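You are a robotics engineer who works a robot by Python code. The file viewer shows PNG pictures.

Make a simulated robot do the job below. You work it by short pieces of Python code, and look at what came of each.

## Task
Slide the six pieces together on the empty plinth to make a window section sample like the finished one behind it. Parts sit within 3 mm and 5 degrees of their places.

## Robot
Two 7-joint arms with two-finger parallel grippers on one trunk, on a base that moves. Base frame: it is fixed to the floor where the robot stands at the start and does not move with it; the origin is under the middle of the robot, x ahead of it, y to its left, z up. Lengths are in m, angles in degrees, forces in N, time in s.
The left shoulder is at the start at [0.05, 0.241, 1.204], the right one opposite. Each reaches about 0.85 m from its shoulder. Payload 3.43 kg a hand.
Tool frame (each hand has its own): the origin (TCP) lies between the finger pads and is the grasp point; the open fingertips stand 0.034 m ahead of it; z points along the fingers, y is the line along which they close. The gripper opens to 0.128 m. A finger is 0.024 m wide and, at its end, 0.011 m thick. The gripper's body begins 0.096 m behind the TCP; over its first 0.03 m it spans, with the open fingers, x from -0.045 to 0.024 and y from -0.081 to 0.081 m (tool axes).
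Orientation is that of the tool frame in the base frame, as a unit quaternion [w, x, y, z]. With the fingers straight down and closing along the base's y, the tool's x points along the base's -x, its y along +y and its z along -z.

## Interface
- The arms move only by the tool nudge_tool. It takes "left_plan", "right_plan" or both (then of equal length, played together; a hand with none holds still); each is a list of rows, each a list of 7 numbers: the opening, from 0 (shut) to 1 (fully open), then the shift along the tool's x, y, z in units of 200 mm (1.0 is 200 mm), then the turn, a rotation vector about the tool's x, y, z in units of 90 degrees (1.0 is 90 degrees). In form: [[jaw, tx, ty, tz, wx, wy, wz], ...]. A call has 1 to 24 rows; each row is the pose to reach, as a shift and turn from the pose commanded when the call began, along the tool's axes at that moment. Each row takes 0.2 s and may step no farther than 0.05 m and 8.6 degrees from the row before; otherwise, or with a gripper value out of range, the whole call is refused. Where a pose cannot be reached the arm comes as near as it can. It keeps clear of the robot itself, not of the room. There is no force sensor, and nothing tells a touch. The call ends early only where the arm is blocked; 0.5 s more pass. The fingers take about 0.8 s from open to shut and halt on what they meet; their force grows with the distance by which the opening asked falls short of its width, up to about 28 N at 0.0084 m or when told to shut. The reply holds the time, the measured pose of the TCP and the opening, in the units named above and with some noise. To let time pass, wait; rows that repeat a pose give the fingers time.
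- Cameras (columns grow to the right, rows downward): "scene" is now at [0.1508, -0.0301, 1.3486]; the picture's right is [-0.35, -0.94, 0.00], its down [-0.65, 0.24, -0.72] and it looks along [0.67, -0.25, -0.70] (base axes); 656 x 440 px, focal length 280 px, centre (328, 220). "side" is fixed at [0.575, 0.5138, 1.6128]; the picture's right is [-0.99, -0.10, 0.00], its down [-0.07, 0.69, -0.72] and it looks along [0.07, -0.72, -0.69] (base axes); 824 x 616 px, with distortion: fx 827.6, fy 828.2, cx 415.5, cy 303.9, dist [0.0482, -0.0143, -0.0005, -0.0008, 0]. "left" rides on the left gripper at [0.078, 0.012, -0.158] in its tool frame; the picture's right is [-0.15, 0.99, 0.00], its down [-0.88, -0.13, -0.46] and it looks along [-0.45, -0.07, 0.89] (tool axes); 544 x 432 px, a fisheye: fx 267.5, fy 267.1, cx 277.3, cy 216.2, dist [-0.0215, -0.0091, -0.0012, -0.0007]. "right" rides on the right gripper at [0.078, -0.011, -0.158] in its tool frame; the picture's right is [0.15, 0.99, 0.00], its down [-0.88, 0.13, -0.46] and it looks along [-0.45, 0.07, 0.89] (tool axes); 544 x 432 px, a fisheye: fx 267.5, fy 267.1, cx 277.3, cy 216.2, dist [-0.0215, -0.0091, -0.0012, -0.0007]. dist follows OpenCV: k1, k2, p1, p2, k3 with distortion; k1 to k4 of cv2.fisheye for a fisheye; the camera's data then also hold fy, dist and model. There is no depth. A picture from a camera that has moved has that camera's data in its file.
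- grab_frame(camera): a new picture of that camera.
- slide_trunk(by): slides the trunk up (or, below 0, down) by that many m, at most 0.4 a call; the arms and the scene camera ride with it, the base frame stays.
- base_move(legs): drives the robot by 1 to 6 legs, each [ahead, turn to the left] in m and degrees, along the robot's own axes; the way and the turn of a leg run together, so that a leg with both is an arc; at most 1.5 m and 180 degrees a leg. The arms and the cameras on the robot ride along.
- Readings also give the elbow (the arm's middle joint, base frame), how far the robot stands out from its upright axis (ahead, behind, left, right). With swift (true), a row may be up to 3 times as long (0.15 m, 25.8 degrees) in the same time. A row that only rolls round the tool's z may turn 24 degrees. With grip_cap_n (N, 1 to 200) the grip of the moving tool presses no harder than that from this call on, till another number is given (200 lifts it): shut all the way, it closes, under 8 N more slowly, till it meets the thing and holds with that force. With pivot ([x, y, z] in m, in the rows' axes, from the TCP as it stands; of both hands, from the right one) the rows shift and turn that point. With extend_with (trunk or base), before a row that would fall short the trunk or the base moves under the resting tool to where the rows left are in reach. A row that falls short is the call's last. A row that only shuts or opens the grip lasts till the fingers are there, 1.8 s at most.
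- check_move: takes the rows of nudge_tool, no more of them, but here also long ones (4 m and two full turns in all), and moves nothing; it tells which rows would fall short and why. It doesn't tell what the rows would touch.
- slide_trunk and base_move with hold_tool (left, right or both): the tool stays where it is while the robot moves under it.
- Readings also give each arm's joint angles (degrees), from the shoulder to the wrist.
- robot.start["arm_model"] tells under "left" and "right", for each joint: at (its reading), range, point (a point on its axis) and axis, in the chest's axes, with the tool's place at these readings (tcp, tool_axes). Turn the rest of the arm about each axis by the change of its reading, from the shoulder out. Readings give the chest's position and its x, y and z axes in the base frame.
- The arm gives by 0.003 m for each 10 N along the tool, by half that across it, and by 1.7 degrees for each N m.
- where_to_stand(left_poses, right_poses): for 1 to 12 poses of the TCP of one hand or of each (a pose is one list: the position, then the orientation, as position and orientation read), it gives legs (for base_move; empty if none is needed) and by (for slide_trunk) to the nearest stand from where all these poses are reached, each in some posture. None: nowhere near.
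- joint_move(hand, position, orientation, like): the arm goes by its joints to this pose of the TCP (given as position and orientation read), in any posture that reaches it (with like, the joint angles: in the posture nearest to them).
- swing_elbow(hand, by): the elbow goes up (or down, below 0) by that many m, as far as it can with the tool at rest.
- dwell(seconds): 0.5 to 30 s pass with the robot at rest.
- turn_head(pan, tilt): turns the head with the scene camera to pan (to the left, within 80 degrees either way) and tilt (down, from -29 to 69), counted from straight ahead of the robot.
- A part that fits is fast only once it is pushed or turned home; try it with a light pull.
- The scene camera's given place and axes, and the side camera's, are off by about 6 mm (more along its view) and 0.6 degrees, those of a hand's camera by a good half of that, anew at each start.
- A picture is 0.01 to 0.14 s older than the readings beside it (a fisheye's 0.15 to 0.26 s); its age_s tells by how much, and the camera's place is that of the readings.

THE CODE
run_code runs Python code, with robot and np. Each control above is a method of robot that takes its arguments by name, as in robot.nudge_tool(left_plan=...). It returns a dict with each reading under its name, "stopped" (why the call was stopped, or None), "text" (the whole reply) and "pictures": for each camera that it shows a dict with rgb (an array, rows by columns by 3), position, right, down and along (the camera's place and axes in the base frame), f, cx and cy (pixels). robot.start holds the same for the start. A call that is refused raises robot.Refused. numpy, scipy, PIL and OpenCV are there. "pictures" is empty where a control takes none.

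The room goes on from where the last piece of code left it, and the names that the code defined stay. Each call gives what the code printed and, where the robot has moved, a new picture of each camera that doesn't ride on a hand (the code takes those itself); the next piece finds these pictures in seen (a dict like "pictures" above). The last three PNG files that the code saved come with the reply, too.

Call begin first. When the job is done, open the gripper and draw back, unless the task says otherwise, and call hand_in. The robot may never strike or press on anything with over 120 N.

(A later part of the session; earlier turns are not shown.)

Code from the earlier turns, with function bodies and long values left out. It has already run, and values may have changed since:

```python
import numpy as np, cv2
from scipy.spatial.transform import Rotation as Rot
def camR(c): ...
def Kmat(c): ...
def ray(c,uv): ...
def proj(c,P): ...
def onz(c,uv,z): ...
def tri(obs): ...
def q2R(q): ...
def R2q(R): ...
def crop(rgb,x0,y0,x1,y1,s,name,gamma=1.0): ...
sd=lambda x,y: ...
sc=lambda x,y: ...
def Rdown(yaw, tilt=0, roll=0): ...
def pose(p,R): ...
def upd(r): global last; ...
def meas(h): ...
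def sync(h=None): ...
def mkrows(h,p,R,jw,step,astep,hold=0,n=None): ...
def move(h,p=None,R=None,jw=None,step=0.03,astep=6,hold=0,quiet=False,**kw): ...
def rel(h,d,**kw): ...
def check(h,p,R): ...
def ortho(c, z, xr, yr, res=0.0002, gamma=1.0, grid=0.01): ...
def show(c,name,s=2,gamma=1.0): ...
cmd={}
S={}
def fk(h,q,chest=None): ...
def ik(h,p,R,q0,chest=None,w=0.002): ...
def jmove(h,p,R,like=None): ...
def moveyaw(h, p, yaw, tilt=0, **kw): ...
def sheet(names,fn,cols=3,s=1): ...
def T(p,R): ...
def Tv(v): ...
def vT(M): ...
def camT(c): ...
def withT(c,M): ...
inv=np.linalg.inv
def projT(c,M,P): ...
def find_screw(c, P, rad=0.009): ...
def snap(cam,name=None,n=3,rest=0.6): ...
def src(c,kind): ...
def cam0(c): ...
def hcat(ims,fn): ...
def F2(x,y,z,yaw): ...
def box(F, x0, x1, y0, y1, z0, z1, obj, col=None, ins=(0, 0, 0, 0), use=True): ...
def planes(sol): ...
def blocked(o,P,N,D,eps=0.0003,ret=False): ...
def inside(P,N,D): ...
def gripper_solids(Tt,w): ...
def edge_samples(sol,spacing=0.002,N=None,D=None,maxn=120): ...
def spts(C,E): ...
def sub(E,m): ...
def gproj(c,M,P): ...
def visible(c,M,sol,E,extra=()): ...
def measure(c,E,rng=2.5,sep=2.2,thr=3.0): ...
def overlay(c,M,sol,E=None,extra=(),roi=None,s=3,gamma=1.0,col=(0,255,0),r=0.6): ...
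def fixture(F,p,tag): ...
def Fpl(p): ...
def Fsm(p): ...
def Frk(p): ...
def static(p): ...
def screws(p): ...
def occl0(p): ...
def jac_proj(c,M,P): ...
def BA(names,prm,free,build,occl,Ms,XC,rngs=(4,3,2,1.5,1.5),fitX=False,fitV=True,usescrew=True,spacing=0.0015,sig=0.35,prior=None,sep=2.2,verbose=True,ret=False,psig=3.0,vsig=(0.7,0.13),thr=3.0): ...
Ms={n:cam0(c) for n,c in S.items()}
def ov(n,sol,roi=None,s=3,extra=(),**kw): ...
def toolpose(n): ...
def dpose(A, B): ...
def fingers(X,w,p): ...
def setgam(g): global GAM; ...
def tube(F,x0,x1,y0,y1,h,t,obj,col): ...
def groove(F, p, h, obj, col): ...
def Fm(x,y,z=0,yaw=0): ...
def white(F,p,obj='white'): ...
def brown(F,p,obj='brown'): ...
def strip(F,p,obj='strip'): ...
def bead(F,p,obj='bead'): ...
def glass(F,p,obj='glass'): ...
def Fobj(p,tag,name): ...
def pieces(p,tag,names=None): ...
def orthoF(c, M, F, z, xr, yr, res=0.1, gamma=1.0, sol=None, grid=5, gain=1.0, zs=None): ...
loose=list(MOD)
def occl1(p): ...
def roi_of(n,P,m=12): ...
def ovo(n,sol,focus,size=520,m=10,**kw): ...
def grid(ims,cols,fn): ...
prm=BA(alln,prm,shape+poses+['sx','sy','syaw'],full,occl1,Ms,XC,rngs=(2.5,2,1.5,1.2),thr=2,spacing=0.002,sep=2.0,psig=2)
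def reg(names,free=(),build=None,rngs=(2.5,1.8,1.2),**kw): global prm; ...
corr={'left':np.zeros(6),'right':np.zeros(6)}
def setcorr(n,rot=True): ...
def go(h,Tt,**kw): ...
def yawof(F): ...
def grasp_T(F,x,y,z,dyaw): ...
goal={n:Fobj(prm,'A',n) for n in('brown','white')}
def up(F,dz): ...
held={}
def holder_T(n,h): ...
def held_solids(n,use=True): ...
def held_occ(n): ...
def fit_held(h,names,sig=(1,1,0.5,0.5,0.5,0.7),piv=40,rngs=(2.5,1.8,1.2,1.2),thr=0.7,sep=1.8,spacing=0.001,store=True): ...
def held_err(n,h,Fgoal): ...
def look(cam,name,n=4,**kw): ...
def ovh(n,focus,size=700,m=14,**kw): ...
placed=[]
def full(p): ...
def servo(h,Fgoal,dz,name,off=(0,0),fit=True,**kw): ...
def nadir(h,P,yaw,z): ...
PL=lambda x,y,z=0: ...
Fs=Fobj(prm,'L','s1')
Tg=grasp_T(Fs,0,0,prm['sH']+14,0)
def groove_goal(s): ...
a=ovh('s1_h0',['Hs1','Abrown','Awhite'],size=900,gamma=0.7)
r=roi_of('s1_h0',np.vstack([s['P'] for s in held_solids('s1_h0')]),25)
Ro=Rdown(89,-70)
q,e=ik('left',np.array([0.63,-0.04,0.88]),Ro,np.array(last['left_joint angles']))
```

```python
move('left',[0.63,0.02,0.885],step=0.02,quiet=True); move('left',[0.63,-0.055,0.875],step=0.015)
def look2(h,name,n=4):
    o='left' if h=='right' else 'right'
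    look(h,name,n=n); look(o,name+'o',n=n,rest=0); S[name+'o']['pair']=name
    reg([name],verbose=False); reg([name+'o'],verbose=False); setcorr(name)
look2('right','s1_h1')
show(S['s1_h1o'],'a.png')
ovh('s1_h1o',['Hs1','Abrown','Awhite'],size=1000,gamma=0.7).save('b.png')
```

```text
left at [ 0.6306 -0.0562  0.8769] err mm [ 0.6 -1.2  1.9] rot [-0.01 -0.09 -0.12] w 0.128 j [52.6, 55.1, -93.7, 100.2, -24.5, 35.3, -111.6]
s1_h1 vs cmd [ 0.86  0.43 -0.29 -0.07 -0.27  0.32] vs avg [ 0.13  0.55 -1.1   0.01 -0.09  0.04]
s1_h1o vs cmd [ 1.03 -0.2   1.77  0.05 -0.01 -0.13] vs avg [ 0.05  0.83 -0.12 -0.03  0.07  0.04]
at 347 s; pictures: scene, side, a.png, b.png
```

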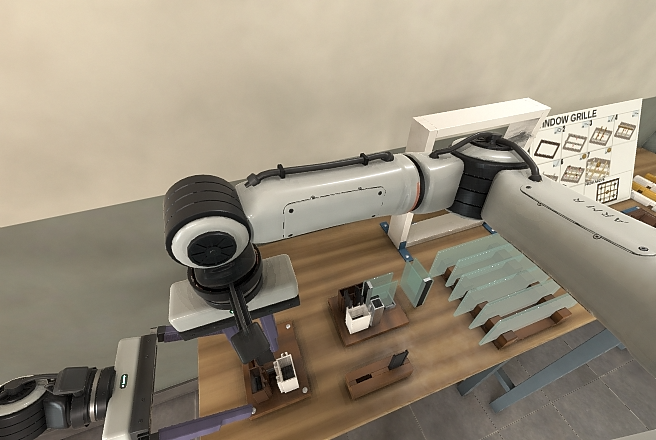

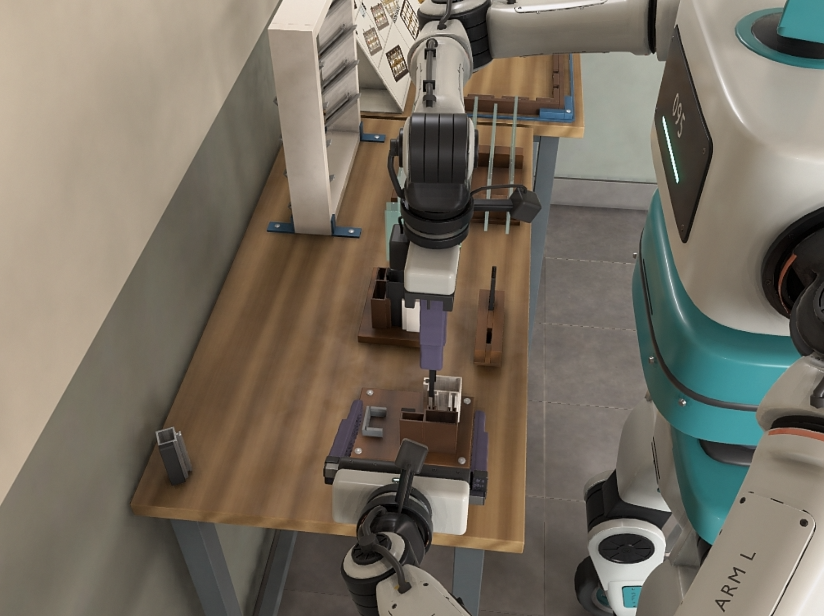

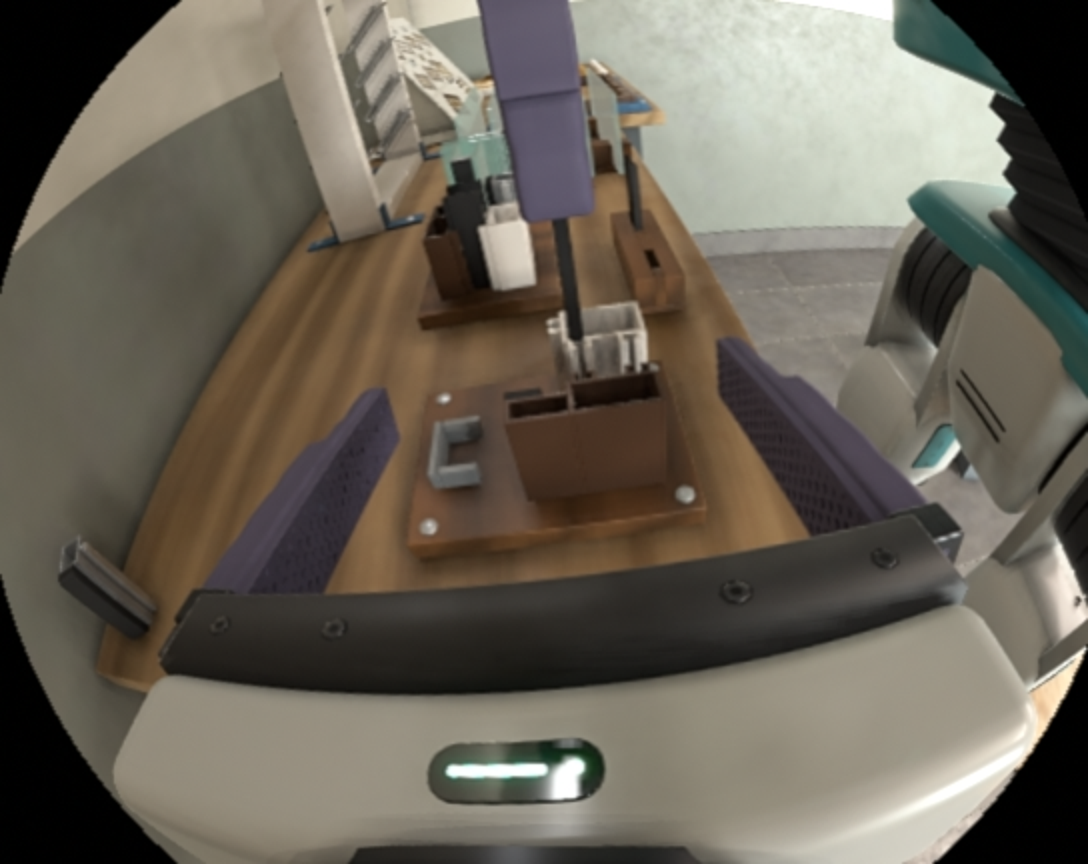

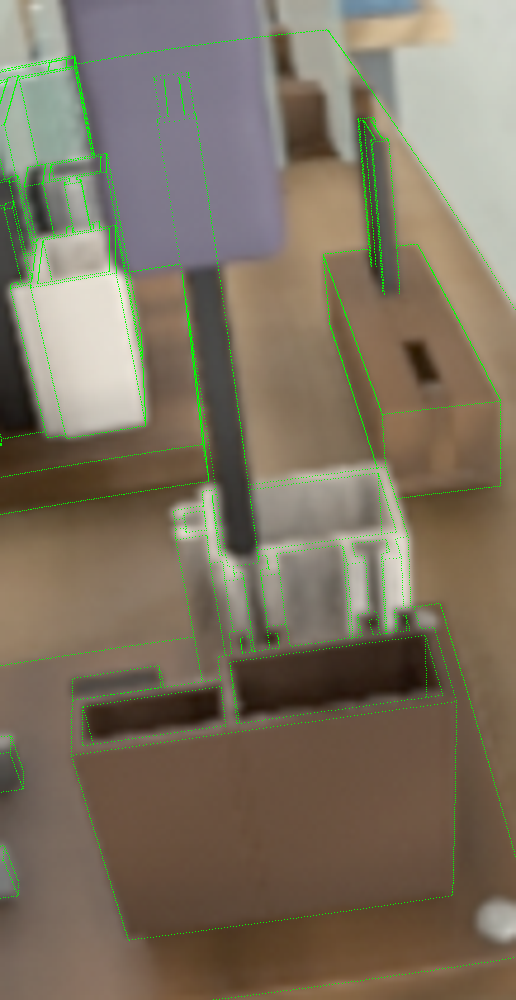

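```python
Ms['s1_up']=cam0(S['s1_up'])
fit_held('right',['s1_up','s1_h1','s1_h1o'],sig=(0.7,0.7,0.7,0.5,0.7,1.0),piv=70,rngs=(2,1.5,1.2),sep=1.3)
for k in('s1','s2'): goal[k]=goal[k]@Fm(0,0,0,0.3)
print(held_err('s1_h1','right',goal['s1']))
def step2(h,Fgoal,dz,name,gain=1.0,gr=0.0,obsv=True,step=0.003,off=(0,0),fit=True):
    # relative correction from the last measured piece error
    e=lasterr.copy(); R=Fgoal[:3,:3]
    d=R@np.array([-(e[0]-off[0])*gain,-(e[1]-off[1])*gain,dz-e[2]])/1e3
    p,Rc=cmd[h]; dR=Rot.from_rotvec(R@(-e[3:]*gr),degrees=True).as_matrix()
    tip=p+Rc@held[h][1][:3,3]
    ok=move(h,tip+d+dR@(p-tip),dR@Rc,step=step,quiet=True)
    return measure2(h,Fgoal,name,obsv,fit)
def measure2(h,Fgoal,name,obsv=True,fit=True):
    global lasterr
    if obsv: look2(h,name)
    else: look(h,name); reg([name],verbose=False); setcorr(name)
    if fit: fit_held(h,[name]+([name+'o'] if obsv else []),sig=(0.15,0.15,0.3,0.1,0.2,0.15),piv=70,rngs=(1.5,1.2),sep=1.3)
    lasterr=held_err(name,h,Fgoal); print('>>',name,np.round(lasterr,2),'w',last[h+'_width']); return lasterr
def tipview(name,Fgoal,z=55,m=26,s=12,obsv=True,gamma=0.7,fn='a.png'):
    ims=[];raw=[]
    for n in [name]+([name+'o'] if obsv else []):
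        u,v=gproj(S[n],Ms[n],up(Fgoal,z)[:3,3])[0]; r=(int(u-m),int(v-m),int(u+m),int(v+m))
        ims.append(ov(n,full(prm)+held_solids(n),r,s,gamma=gamma)); raw.append(crop(S[n]['rgb'],*r,s,'tmp.jpg',gamma))
    grid(ims+raw,len(ims),fn)
lasterr=held_err('s1_h1','right',goal['s1'])
step2('right',goal['s1'],64,'s1_h2',gr=0.7)
step2('right',goal['s1'],60,'s1_h3',gain=0.7)
tipview('s1_h3',goal['s1'])
```

```text
held s1 d [-0.67  0.07  0.44 -0.31 -0.01  0.05] sd [0.18 0.23 0.4  0.24 0.15 0.57] [('s1_up', 169, 0.22), ('s1_h1', 155, 0.3), ('s1_h1o', 94, 0.43)]
[ 0.3363 -0.2735 74.8488 -0.3767 -0.2792 -0.0336]
s1_h2 vs cmd [ 0.44 -0.44 -0.16 -0.2   0.01  0.31] vs avg [ 0.81 -0.05 -1.1  -0.   -0.1   0.  ]
s1_h2o vs cmd [ 1.11 -0.05  1.62  0.04 -0.   -0.11] vs avg [ 0.12  0.87 -0.27 -0.05  0.08  0.06]
held s1 d [ 0.02  0.08  0.    0.05 -0.05 -0.02] sd [0.09 0.11 0.24 0.09 0.12 0.15] [('s1_h2', 164, 0.26), ('s1_h2o', 92, 0.31)]
>> s1_h2 [-0.76 -0.96 64.14 -0.2   0.14 -0.04] w 0.0263
s1_h3 vs cmd [ 0.24 -0.03 -0.4  -0.17  0.01  0.34] vs avg [ 0.52 -0.03 -1.39  0.03 -0.05  0.03]
s1_h3o vs cmd [ 1.09 -0.09  1.58  0.03 -0.03 -0.12] vs avg [ 0.1   0.94 -0.3  -0.02  0.09  0.03]
held s1 d [-0.03 -0.11 -0.07 -0.05  0.08  0.  ] sd [0.09 0.11 0.23 0.09 0.12 0.15] [('s1_h3', 165, 0.25), ('s1_h3o', 88, 0.33)]
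>> s1_h3 [-0.56 -0.   59.69 -0.22  0.22 -0.01] w 0.0263
at 350 s; pictures: scene, side, a.png
```

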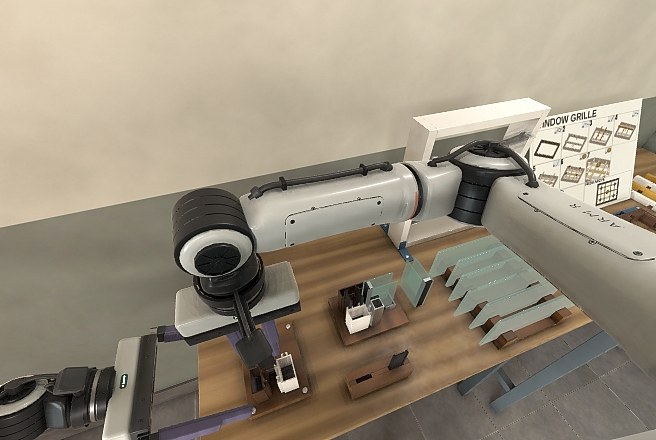

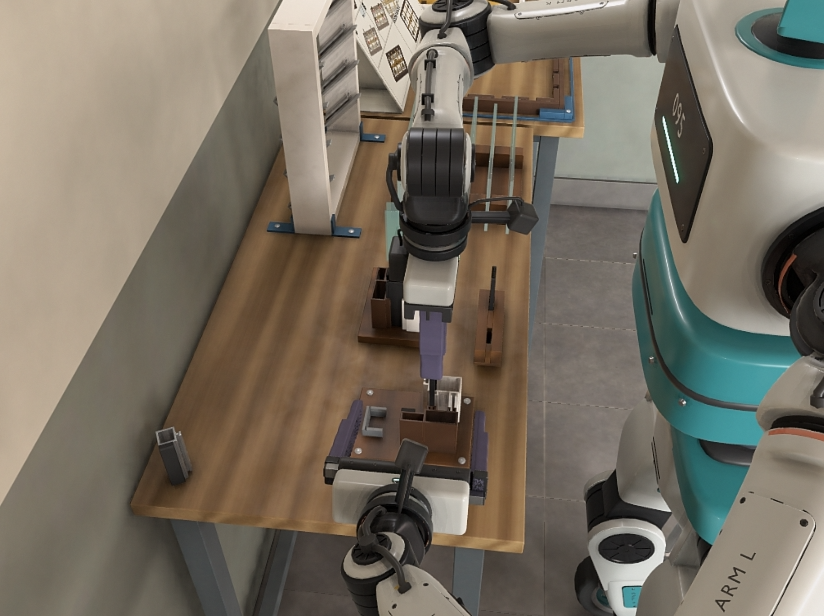

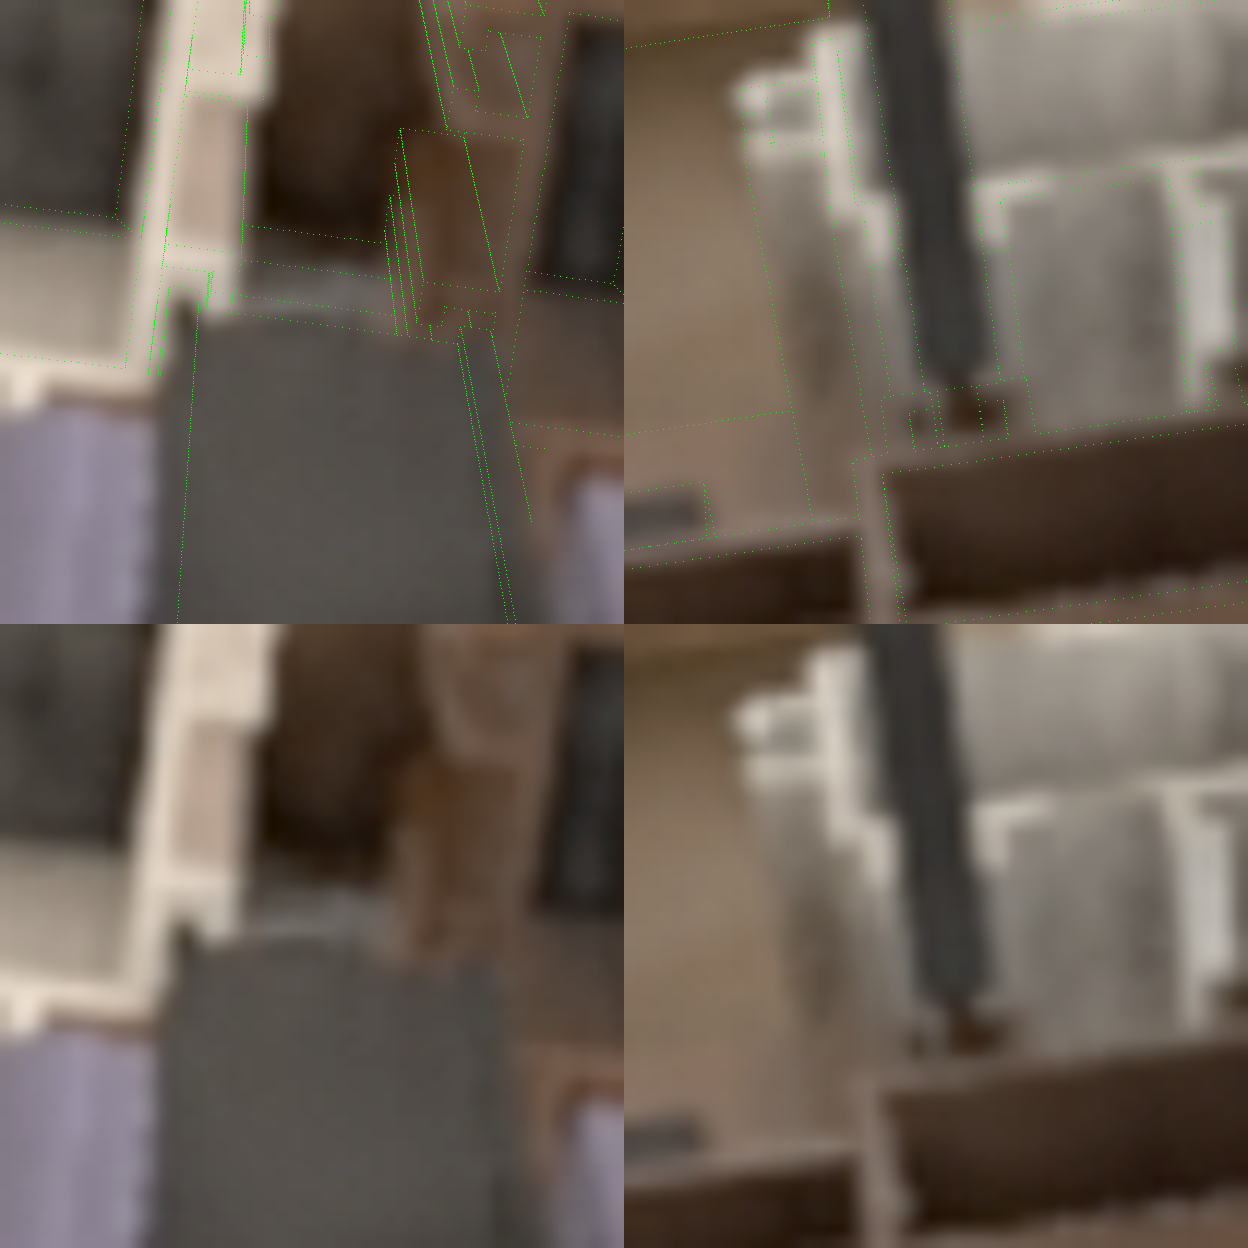

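```python
step2('right',goal['s1'],58,'s1_h4',gain=1.0)
step2('right',goal['s1'],56.5,'s1_h5',gain=0.7)
tipview('s1_h5',goal['s1'])
```

```text
s1_h4 vs cmd [ 0.66 -0.43  0.22 -0.16  0.02  0.32] vs avg [ 0.59 -0.3  -1.66 -0.02 -0.04  0.  ]
s1_h4o vs cmd [ 1.1  -0.05  1.53  0.01 -0.03 -0.11] vs avg [ 0.11  0.98 -0.35 -0.04  0.09  0.03]
held s1 d [-0.    0.03  0.    0.02 -0.02 -0.02] sd [0.09 0.11 0.23 0.09 0.11 0.15] [('s1_h4', 149, 0.25), ('s1_h4o', 147, 0.22)]
>> s1_h4 [ 0.43 -0.33 58.62 -0.19  0.21 -0.05] w 0.0263
s1_h5 vs cmd [-0.04 -0.39  0.31 -0.15  0.02  0.33] vs avg [-0.7   0.43 -0.96  0.01  0.01 -0.  ]
s1_h5o vs cmd [ 1.06 -0.05  1.53 -0.   -0.02 -0.1 ] vs avg [ 0.08  0.97 -0.35 -0.03  0.07  0.01]
held s1 d [-0.02 -0.04  0.04 -0.01 -0.05  0.02] sd [0.09 0.11 0.23 0.09 0.12 0.15] [('s1_h5', 168, 0.22), ('s1_h5o', 88, 0.46)]
>> s1_h5 [-0.54 -0.11 56.62 -0.19  0.16 -0.03] w 0.0263
at 353 s; pictures: scene, side, a.png
```

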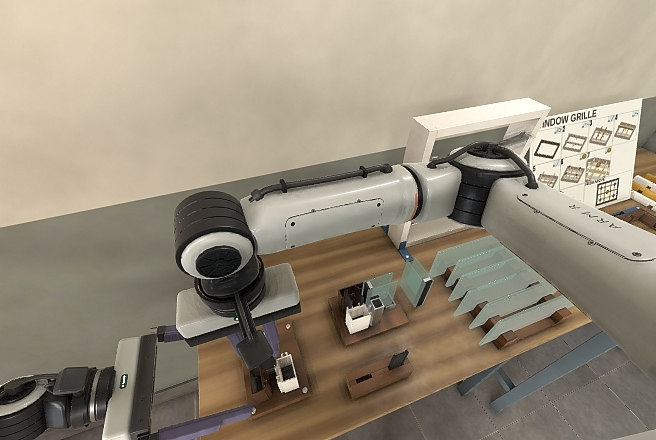

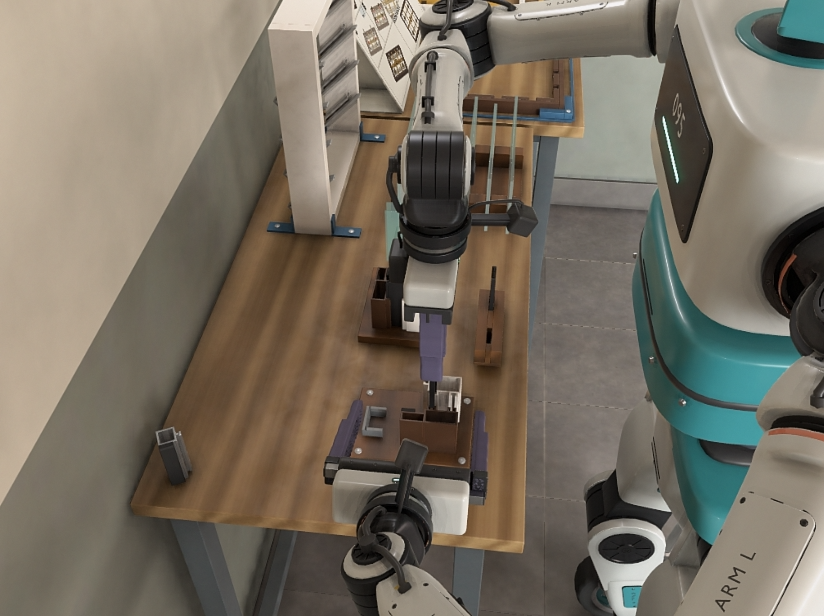

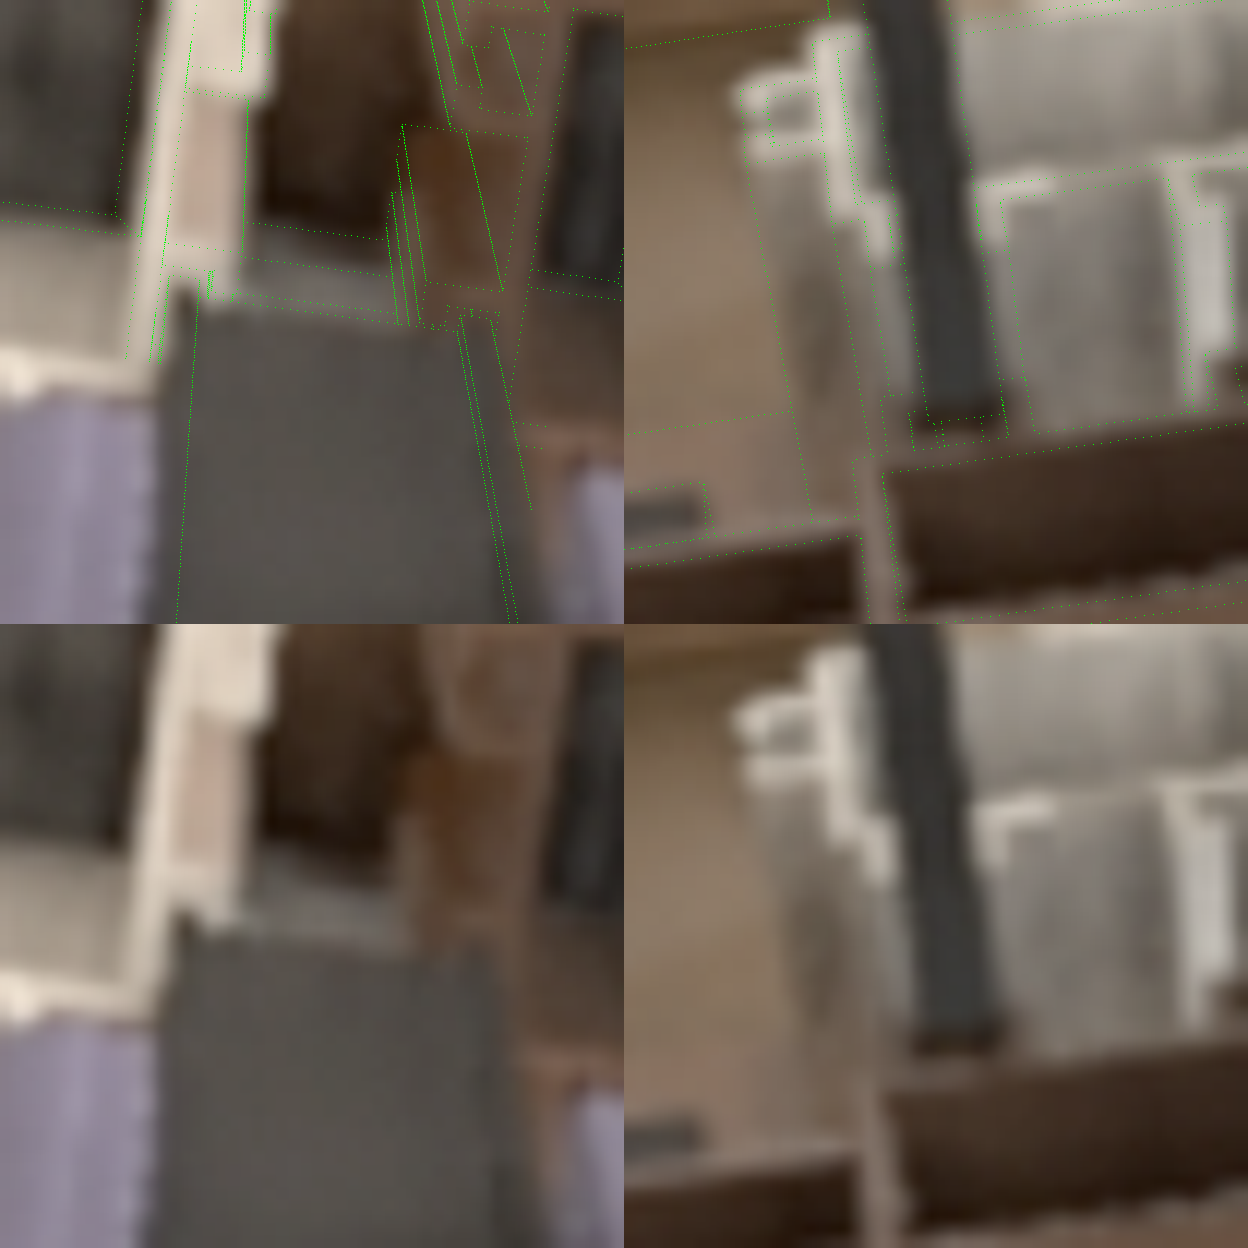

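```python
step2('right',goal['s1'],53,'s1_h6',gain=0.4,step=0.001)
tipview('s1_h6',goal['s1'])
```

```text
s1_h6 vs cmd [ 0.4  -0.27 -0.51 -0.07  0.12  0.37] vs avg [ 0.59 -0.27 -1.72  0.14 -0.    0.07]
s1_h6o vs cmd [ 1.09 -0.08  1.54  0.01 -0.03 -0.12] vs avg [ 0.1   0.94 -0.34 -0.04  0.08  0.03]
held s1 d [-0.1  -0.03  0.08 -0.01  0.14  0.03] sd [0.09 0.11 0.25 0.09 0.12 0.15] [('s1_h6', 171, 0.27), ('s1_h6o', 118, 0.22)]
>> s1_h6 [-0.32  0.17 52.27 -0.11  0.41  0.05] w 0.0263
at 354 s; pictures: scene, side, a.png
```

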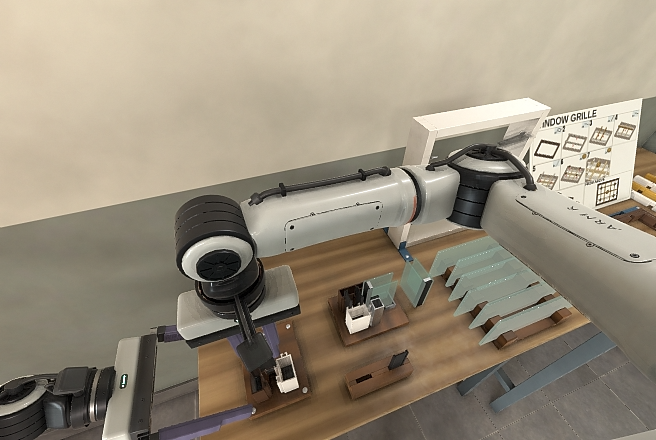

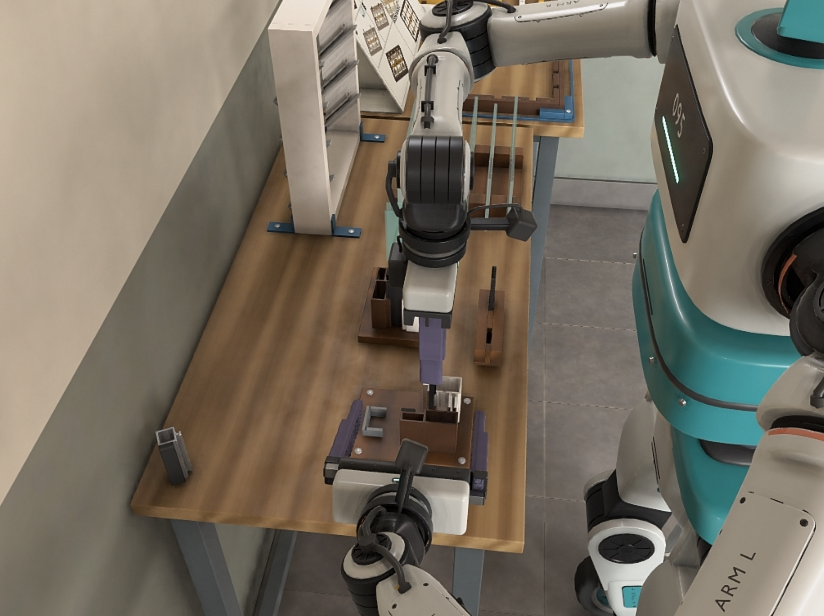

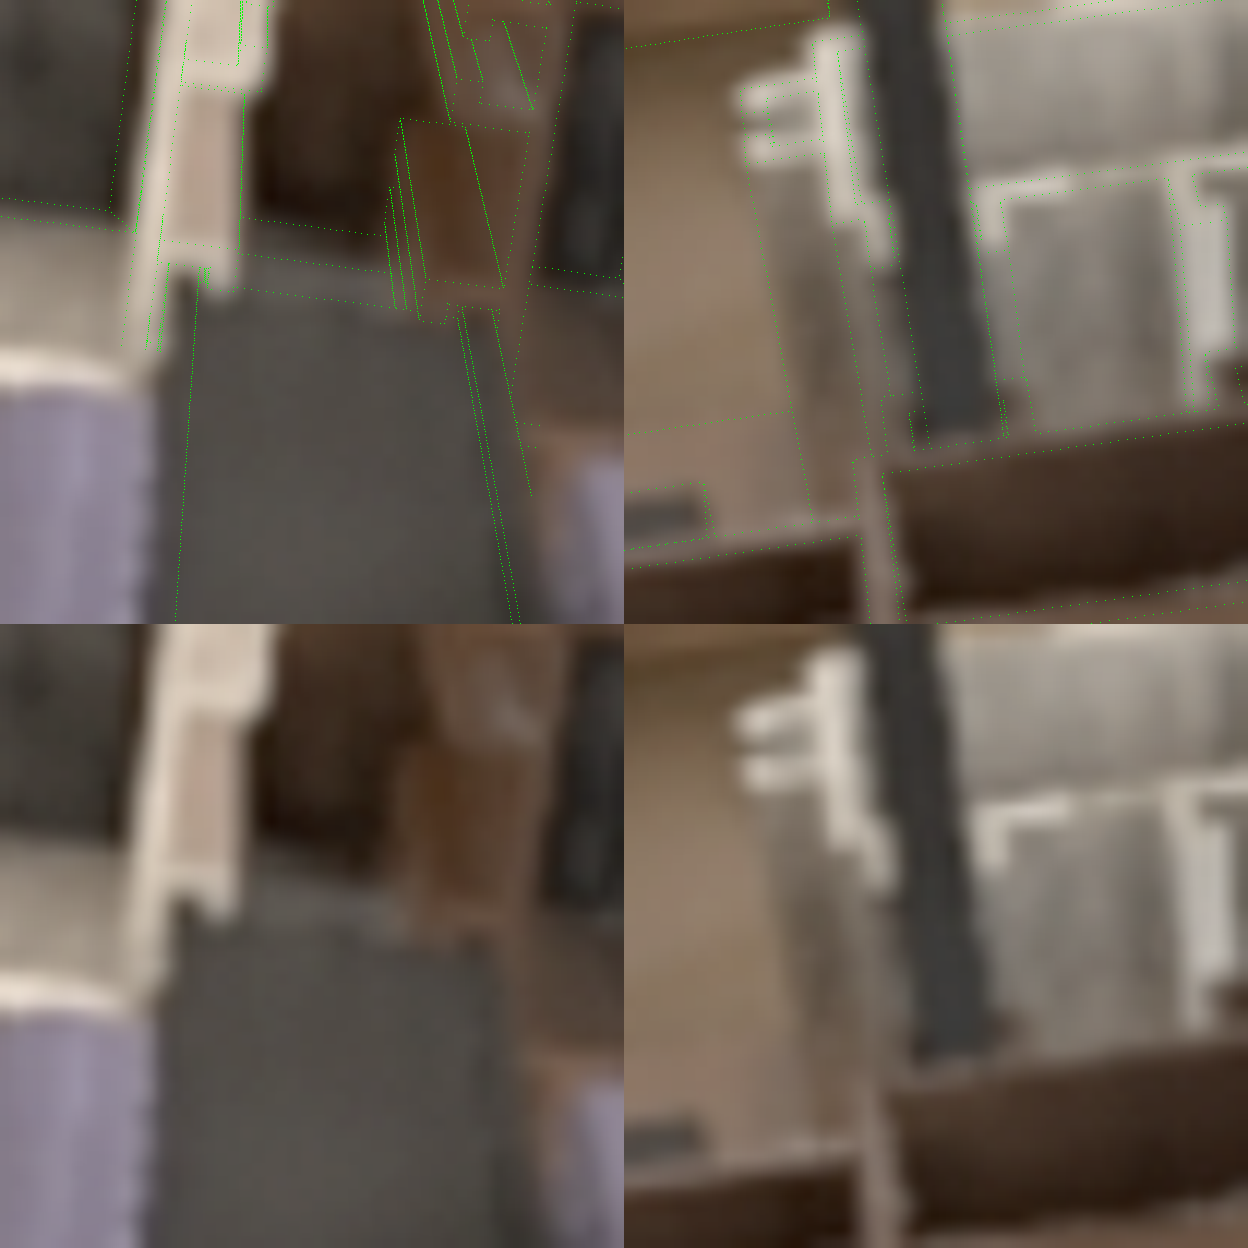

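```python
def slide(h,Fgoal,zs,tag,gain=0.4,obsv=True,lim=1.8):
    for i,z in enumerate(zs):
        e=step2(h,Fgoal,z,'%s%d'%(tag,i),gain=gain,gr=0.3,obsv=obsv,step=0.0025)
        if e[2]-z>lim: print('LAG',e[2]-z); return False
    return True
ok=slide('right',goal['s1'],[49,43,35,25,15,7,2],'s1_i'); print(ok)
n=[k for k in S if k.startswith('s1_i') and not k.endswith('o')][-1]
hcat([ovh(n,['Abrown','Awhite'],size=750,gamma=0.7,m=30),ovh(n+'o',['Abrown','Awhite'],size=750,gamma=0.7,m=30)],'a.png')
```

```text
s1_i0 vs cmd [-0.05 -0.57 -0.42  0.26  0.02  0.39] vs avg [ 0.09 -0.31 -1.57  0.13 -0.04  0.03]
s1_i0o vs cmd [ 1.07 -0.11  1.55  0.02 -0.02 -0.11] vs avg [ 0.08  0.91 -0.33 -0.01  0.08  0.  ]
held s1 d [ 0.05 -0.02  0.05 -0.01 -0.04 -0.01] sd [0.09 0.11 0.24 0.09 0.14 0.15] [('s1_i0', 171, 0.35), ('s1_i0o', 69, 0.29)]
>> s1_i0 [-0.39  0.29 49.15  0.24  0.16  0.05] w 0.0263
s1_i1 vs cmd [ 0.23 -0.71 -0.83  0.31  0.05  0.37] vs avg [ 0.35 -0.53 -0.85  0.08 -0.03  0.03]
s1_i1o vs cmd [ 1.08 -0.09  1.53  0.   -0.03 -0.11] vs avg [ 0.09  0.94 -0.35 -0.02  0.06  0.  ]
held s1 d [ 0.01  0.04  0.03  0.02  0.04 -0.  ] sd [0.09 0.11 0.25 0.09 0.14 0.15] [('s1_i1', 146, 0.36), ('s1_i1o', 83, 0.24)]
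>> s1_i1 [-0.04  0.19 42.62  0.24  0.19  0.01] w 0.0263
s1_i2 vs cmd [-0.26 -0.11 -0.01  0.28  0.09  0.39] vs avg [ 0.56 -0.82 -2.03  0.03 -0.03  0.04]
s1_i2o vs cmd [ 0.98 -0.06  1.56  0.01 -0.05 -0.09] vs avg [-0.01  0.95 -0.31 -0.02  0.04  0.02]
held s1 d [-0.06  0.04  0.05  0.01  0.09  0.02] sd [0.1  0.12 0.25 0.09 0.17 0.15] [('s1_i2', 110, 0.42), ('s1_i2o', 38, 0.33)]
>> s1_i2 [-0.75  0.69 35.86  0.14  0.25  0.04] w 0.0263
s1_i3 vs cmd [-0.2  -0.38  0.33  0.3  -0.29 -0.05] vs avg [ 0.87 -0.01 -0.31  0.2  -0.1   0.09]
s1_i3o vs cmd [ 0.81  0.03  1.69  0.02 -0.06 -0.07] vs avg [-0.18  1.05 -0.19 -0.01  0.03  0.04]
held s1 d [-0.    0.08 -0.    0.02 -0.   -0.01] sd [0.1  0.14 0.25 0.1  0.17 0.15] [('s1_i3', 79, 0.38), ('s1_i3o', 32, 0.34)]
>> s1_i3 [ 0.24  0.31 25.34  0.16 -0.21 -0.42] w 0.0263
s1_i4 vs cmd [ 0.5  -0.01 -0.07  0.38 -0.18  0.32] vs avg [ 0.5  -0.73 -0.5   0.03 -0.1   0.05]
s1_i4o vs cmd [ 0.78  0.07  1.74  0.   -0.06 -0.05] vs avg [-0.21  1.1  -0.14 -0.03  0.03  0.06]
held s1 d [-0.01  0.07 -0.    0.02  0.01 -0.01] sd [0.12 0.14 0.25 0.1  0.19 0.15] [('s1_i4', 62, 0.32), ('s1_i4o', 7, 0.19)]
>> s1_i4 [ 0.64  0.79 14.6   0.2  -0.02  0.07] w 0.0263
s1_i5 vs cmd [ 0.46  0.15  0.4   0.46 -0.18  0.34] vs avg [-0.63 -0.48 -1.1   0.08 -0.03  0.03]
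s1_i5o vs cmd [ 0.79  0.03  1.69  0.01 -0.08 -0.07] vs avg [-0.2   1.06 -0.19 -0.04  0.04  0.07]
numpy/_core/fromnumeric.py:3860: RuntimeWarning: Mean of empty slice.
  return _methods._mean(a, axis=axis, dtype=dtype,
numpy/_core/_methods.py:144: RuntimeWarning: invalid value encountered in scalar divide
  ret = ret.dtype.type(ret / rcount)
held s1 d [ 0.01  0.06  0.03  0.01  0.   -0.01] sd [0.12 0.14 0.25 0.1  0.2  0.15] [('s1_i5', 52, 0.26), ('s1_i5o', 0, nan)]
>> s1_i5 [ 0.34  0.82  7.51  0.23 -0.01  0.06] w 0.0263
s1_i6 vs cmd [ 0.8   0.35  0.16 -0.03 -0.02  0.36] vs avg [ 0.74 -0.38 -0.34  0.14 -0.11  0.09]
s1_i6o vs cmd [ 0.81  0.03  1.76  0.04 -0.07 -0.07] vs avg [-0.18  1.06 -0.12 -0.01  0.05  0.08]
held s1 d [-0.01  0.06 -0.01  0.01  0.03 -0.01] sd [0.12 0.14 0.25 0.1  0.2  0.15] [('s1_i6', 60, 0.3), ('s1_i6o', 0, nan)]
>> s1_i6 [ 0.24 -0.03  1.74 -0.33  0.17  0.06] w 0.0263
True
at 366 s; pictures: scene, side, a.png
```

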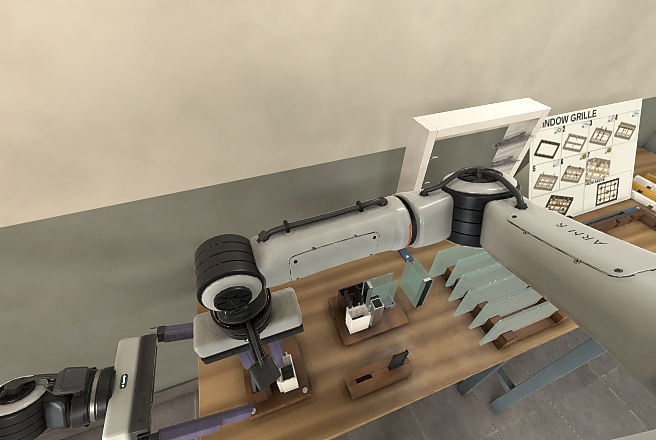

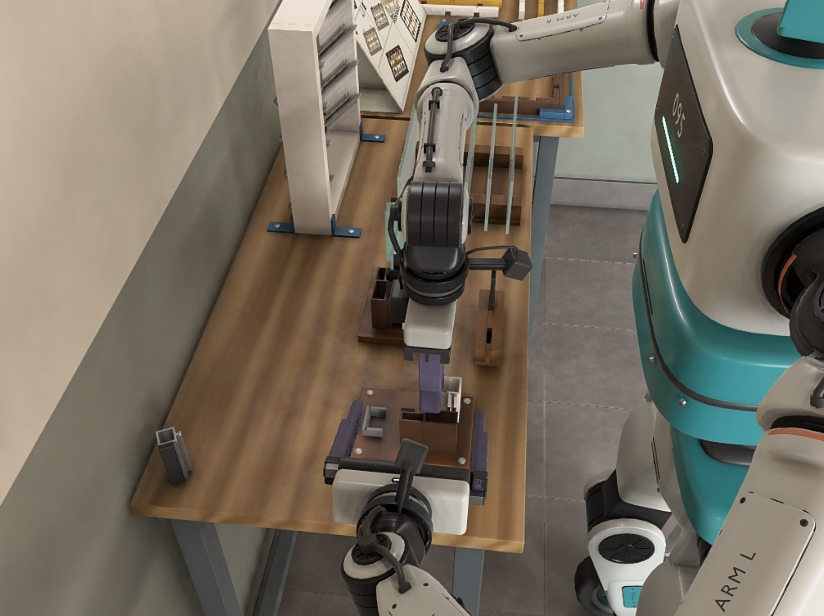

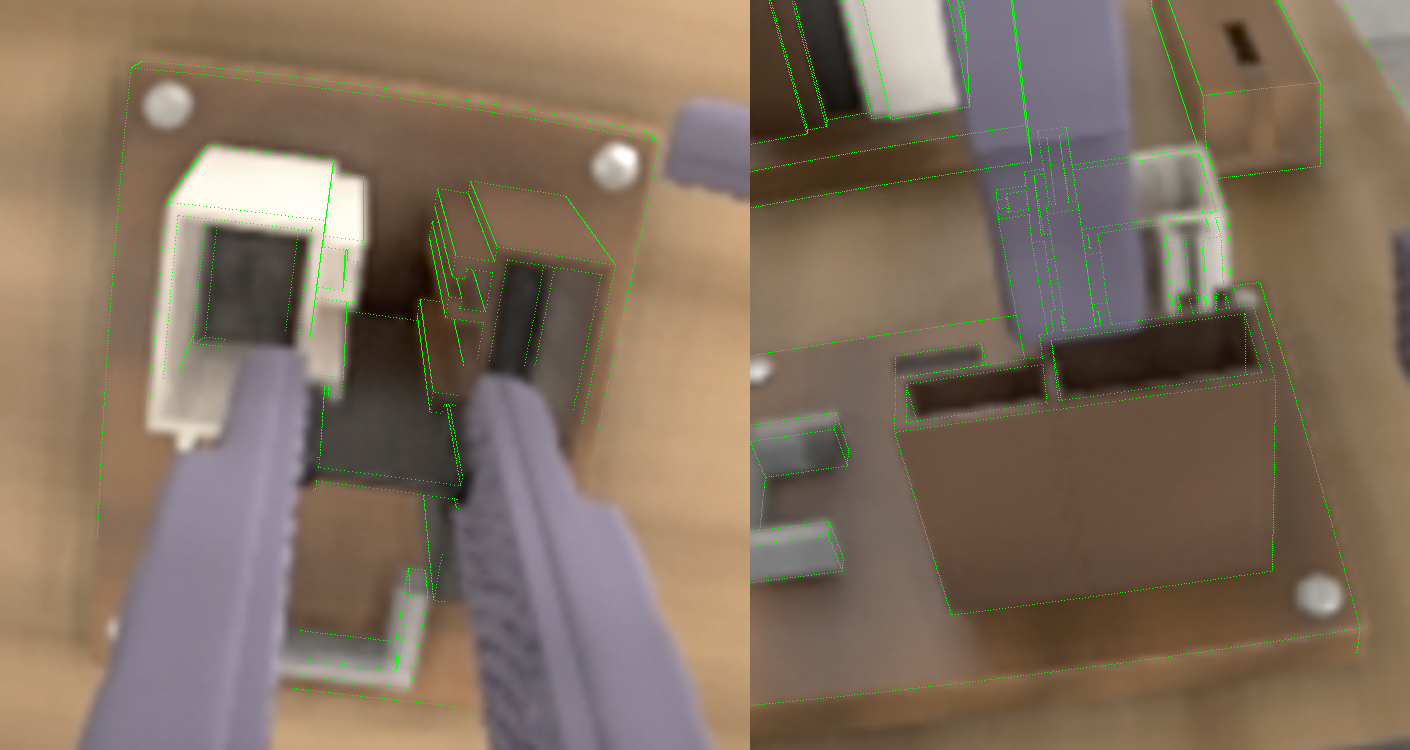

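```python
rel('right',[0,0,-0.0032],step=0.001,quiet=True); measure2('right',goal['s1'],'s1_j0',obsv=False)
rel('right',[0,0,0.001],step=0.001,quiet=True)
move('right',jw=0.3,hold=2,quiet=True); held.pop('right')
def setA(name,F):
    D=inv(Fpl(prm))@F; prm['A'+name+'x'],prm['A'+name+'y'],prm['A'+name+'a']=D[0,3]*1e3,D[1,3]*1e3,yawof(D)
setA('s1',goal['s1']); prm['As1z']=0; placed.append('s1')
rel('right',[0,0,0.045],step=0.01,quiet=True); move('right',jw=0.7,hold=1,quiet=True)
look('right','s1_done',n=5); look('left','s1_doneo',n=5,rest=0)
reg(['s1_done','s1_doneo'],['A'+n+k for n in placed for k in'xya']+['As1z'],spacing=0.001,psig=0.7,rngs=(1.5,1.2,1.2))
hcat([ovh(n,['Abrown','Awhite','As1'],size=750,gamma=0.7,m=10) for n in('s1_done','s1_doneo')],'a.png')
```

```text
s1_j0 vs cmd [ 0.88  0.33  2.75 -0.05 -0.06  0.35] vs avg [ 0.48 -0.48 -0.64  0.11 -0.08  0.11]
held s1 d [-0.02  0.05 -0.02  0.01  0.03 -0.01] sd [0.12 0.15 0.25 0.1  0.2  0.15] [('s1_j0', 52, 0.61)]
>> s1_j0 [ 0.33 -0.02  1.12 -0.34  0.16  0.04] w 0.0263
Abrownx=-36.05(0.15) Abrowny=27.04(0.19) Abrowna=0.32(0.37) Awhitex=-36.00(0.11) Awhitey=-23.14(0.10) Awhitea=-0.29(0.22) As1x=-23.94(0.31) As1y=3.11(0.14) As1a=-0.35(0.64) As1z=0.22(0.64)
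{'s1_done': (3137, 0.36), 's1_doneo': (1957, 0.49)}
s1_done vs cmd [ 0.51  0.85  0.03 -0.19 -0.03  0.31] vs avg [ 0.46  0.82 -0.85 -0.03 -0.05  0.09]
s1_doneo vs cmd [ 1.02  0.08  1.46 -0.07 -0.02 -0.07] vs avg [ 0.02  1.   -0.42 -0.07  0.1   0.02]
at 372 s; pictures: scene, side, a.png
```

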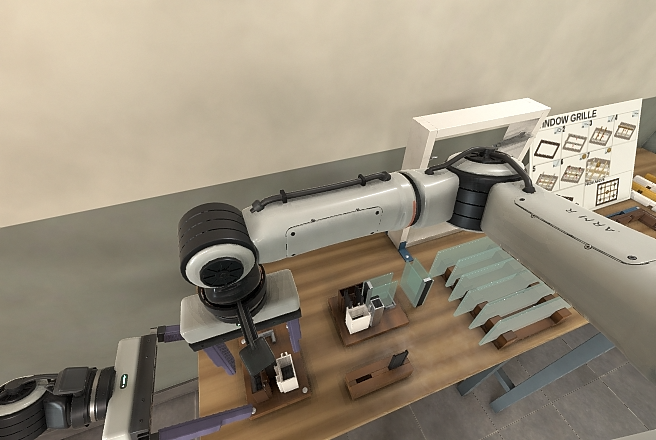

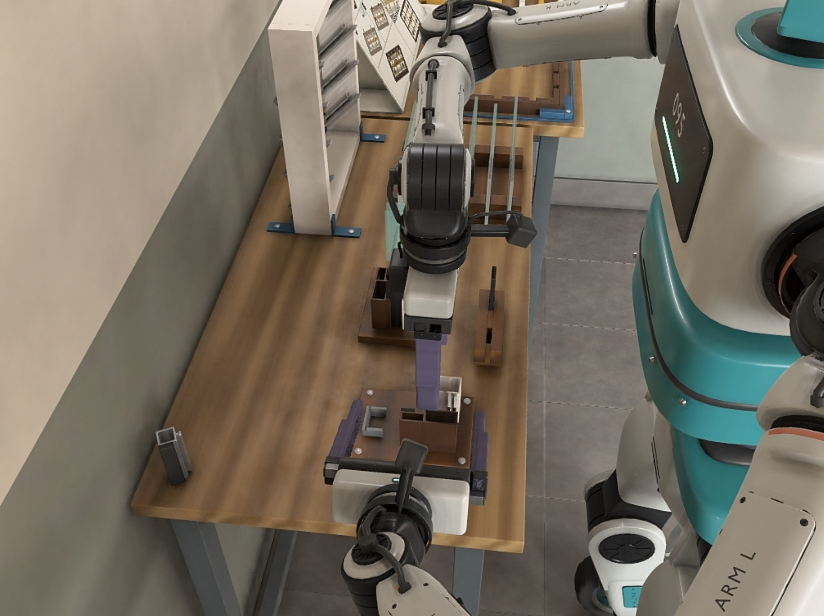

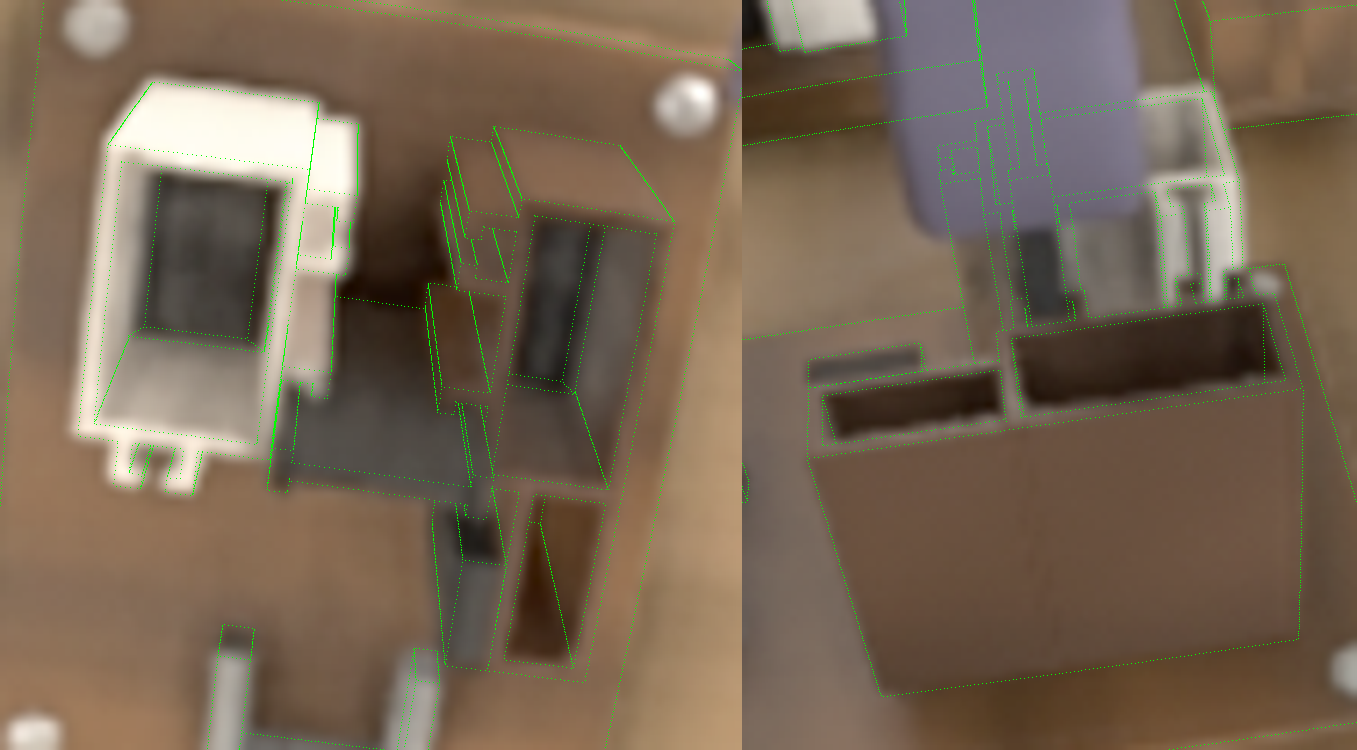

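```python
rel('left',[0,0.10,0.01],step=0.02,quiet=True)
rel('right',[0,0,0.02],jw=1.0,quiet=True)
Tn=nadir('right',PL(-48,3),-1,0.95); go('right',Tn,quiet=True)
go('right',nadir('right',PL(-48,3),-1,0.85),step=0.015); look('right','n3',n=6)
go('right',nadir('right',PL(-40,-8),-1,0.85),step=0.015); look('right','n4',n=6)
go('right',nadir('right',PL(-48,14),-1,0.85),step=0.015); look('right','n5',n=6)
reg(['n3','n4','n5'],['A'+n+k for n in placed for k in'xya']+['As1z'],spacing=0.001,psig=0.7,rngs=(1.5,1.2,1.2))
hcat([orthoF(S[n],Ms[n],Fpl(prm),55,(-60,-8),(-40,40),res=0.09,gamma=0.6,sol=pieces(prm,'A',placed),zs=[55,80]) for n in('n3','n5')],'a.png')
hcat([orthoF(S[n],Ms[n],Fpl(prm),55,(-60,-8),(-20,25),res=0.08,gamma=0.7,gain=1.2) for n in('n4','n3','n5')],'b.png')
groove_goal(-1)
```

```text
right at [ 0.6702 -0.1089  0.8482] err mm [-1.2  0.7  1. ] rot [-0.17 -0.18 -0.02] w 0.1278 j [68.9, 11.0, -90.9, 90.4, 69.1, -85.4, 82.1]
right at [ 0.68   -0.1194  0.8482] err mm [0.8 1.3 1. ] rot [-0.17 -0.18 -0.02] w 0.1278 j [69.1, 12.7, -90.5, 90.4, 69.4, -85.1, 80.3]
right at [ 0.6709 -0.0977  0.8479] err mm [-0.7  0.9  0.7] rot [-0.17 -0.18 -0.02] w 0.1278 j [69.4, 8.9, -91.6, 88.4, 69.6, -85.0, 82.4]
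Abrownx=-35.93(0.12) Abrowny=27.05(0.08) Abrowna=0.14(0.17) Awhitex=-36.00(0.05) Awhitey=-23.47(0.05) Awhitea=-0.49(0.10) As1x=-23.69(0.19) As1y=2.81(0.14) As1a=-0.47(0.63) As1z=0.41(0.65)
{'n3': (2715, 0.39), 'n4': (2802, 0.36), 'n5': (2620, 0.4)}
n3 vs cmd [-0.22  0.51  1.02 -0.06 -0.05 -0.01] vs avg [ 0.59 -0.22  0.22  0.07  0.08 -0.05]
n4 vs cmd [ 0.09  0.08  0.95 -0.07 -0.06 -0.03] vs avg [ 0.23  0.23 -0.02  0.04  0.13  0.  ]
n5 vs cmd [ 0.23  0.56  0.68 -0.05 -0.07 -0.03] vs avg [ 1.34 -0.19 -0.22  0.05  0.09 -0.07]
gap 27.537823856392805
at 380 s; pictures: scene, side, a.png, b.png
```

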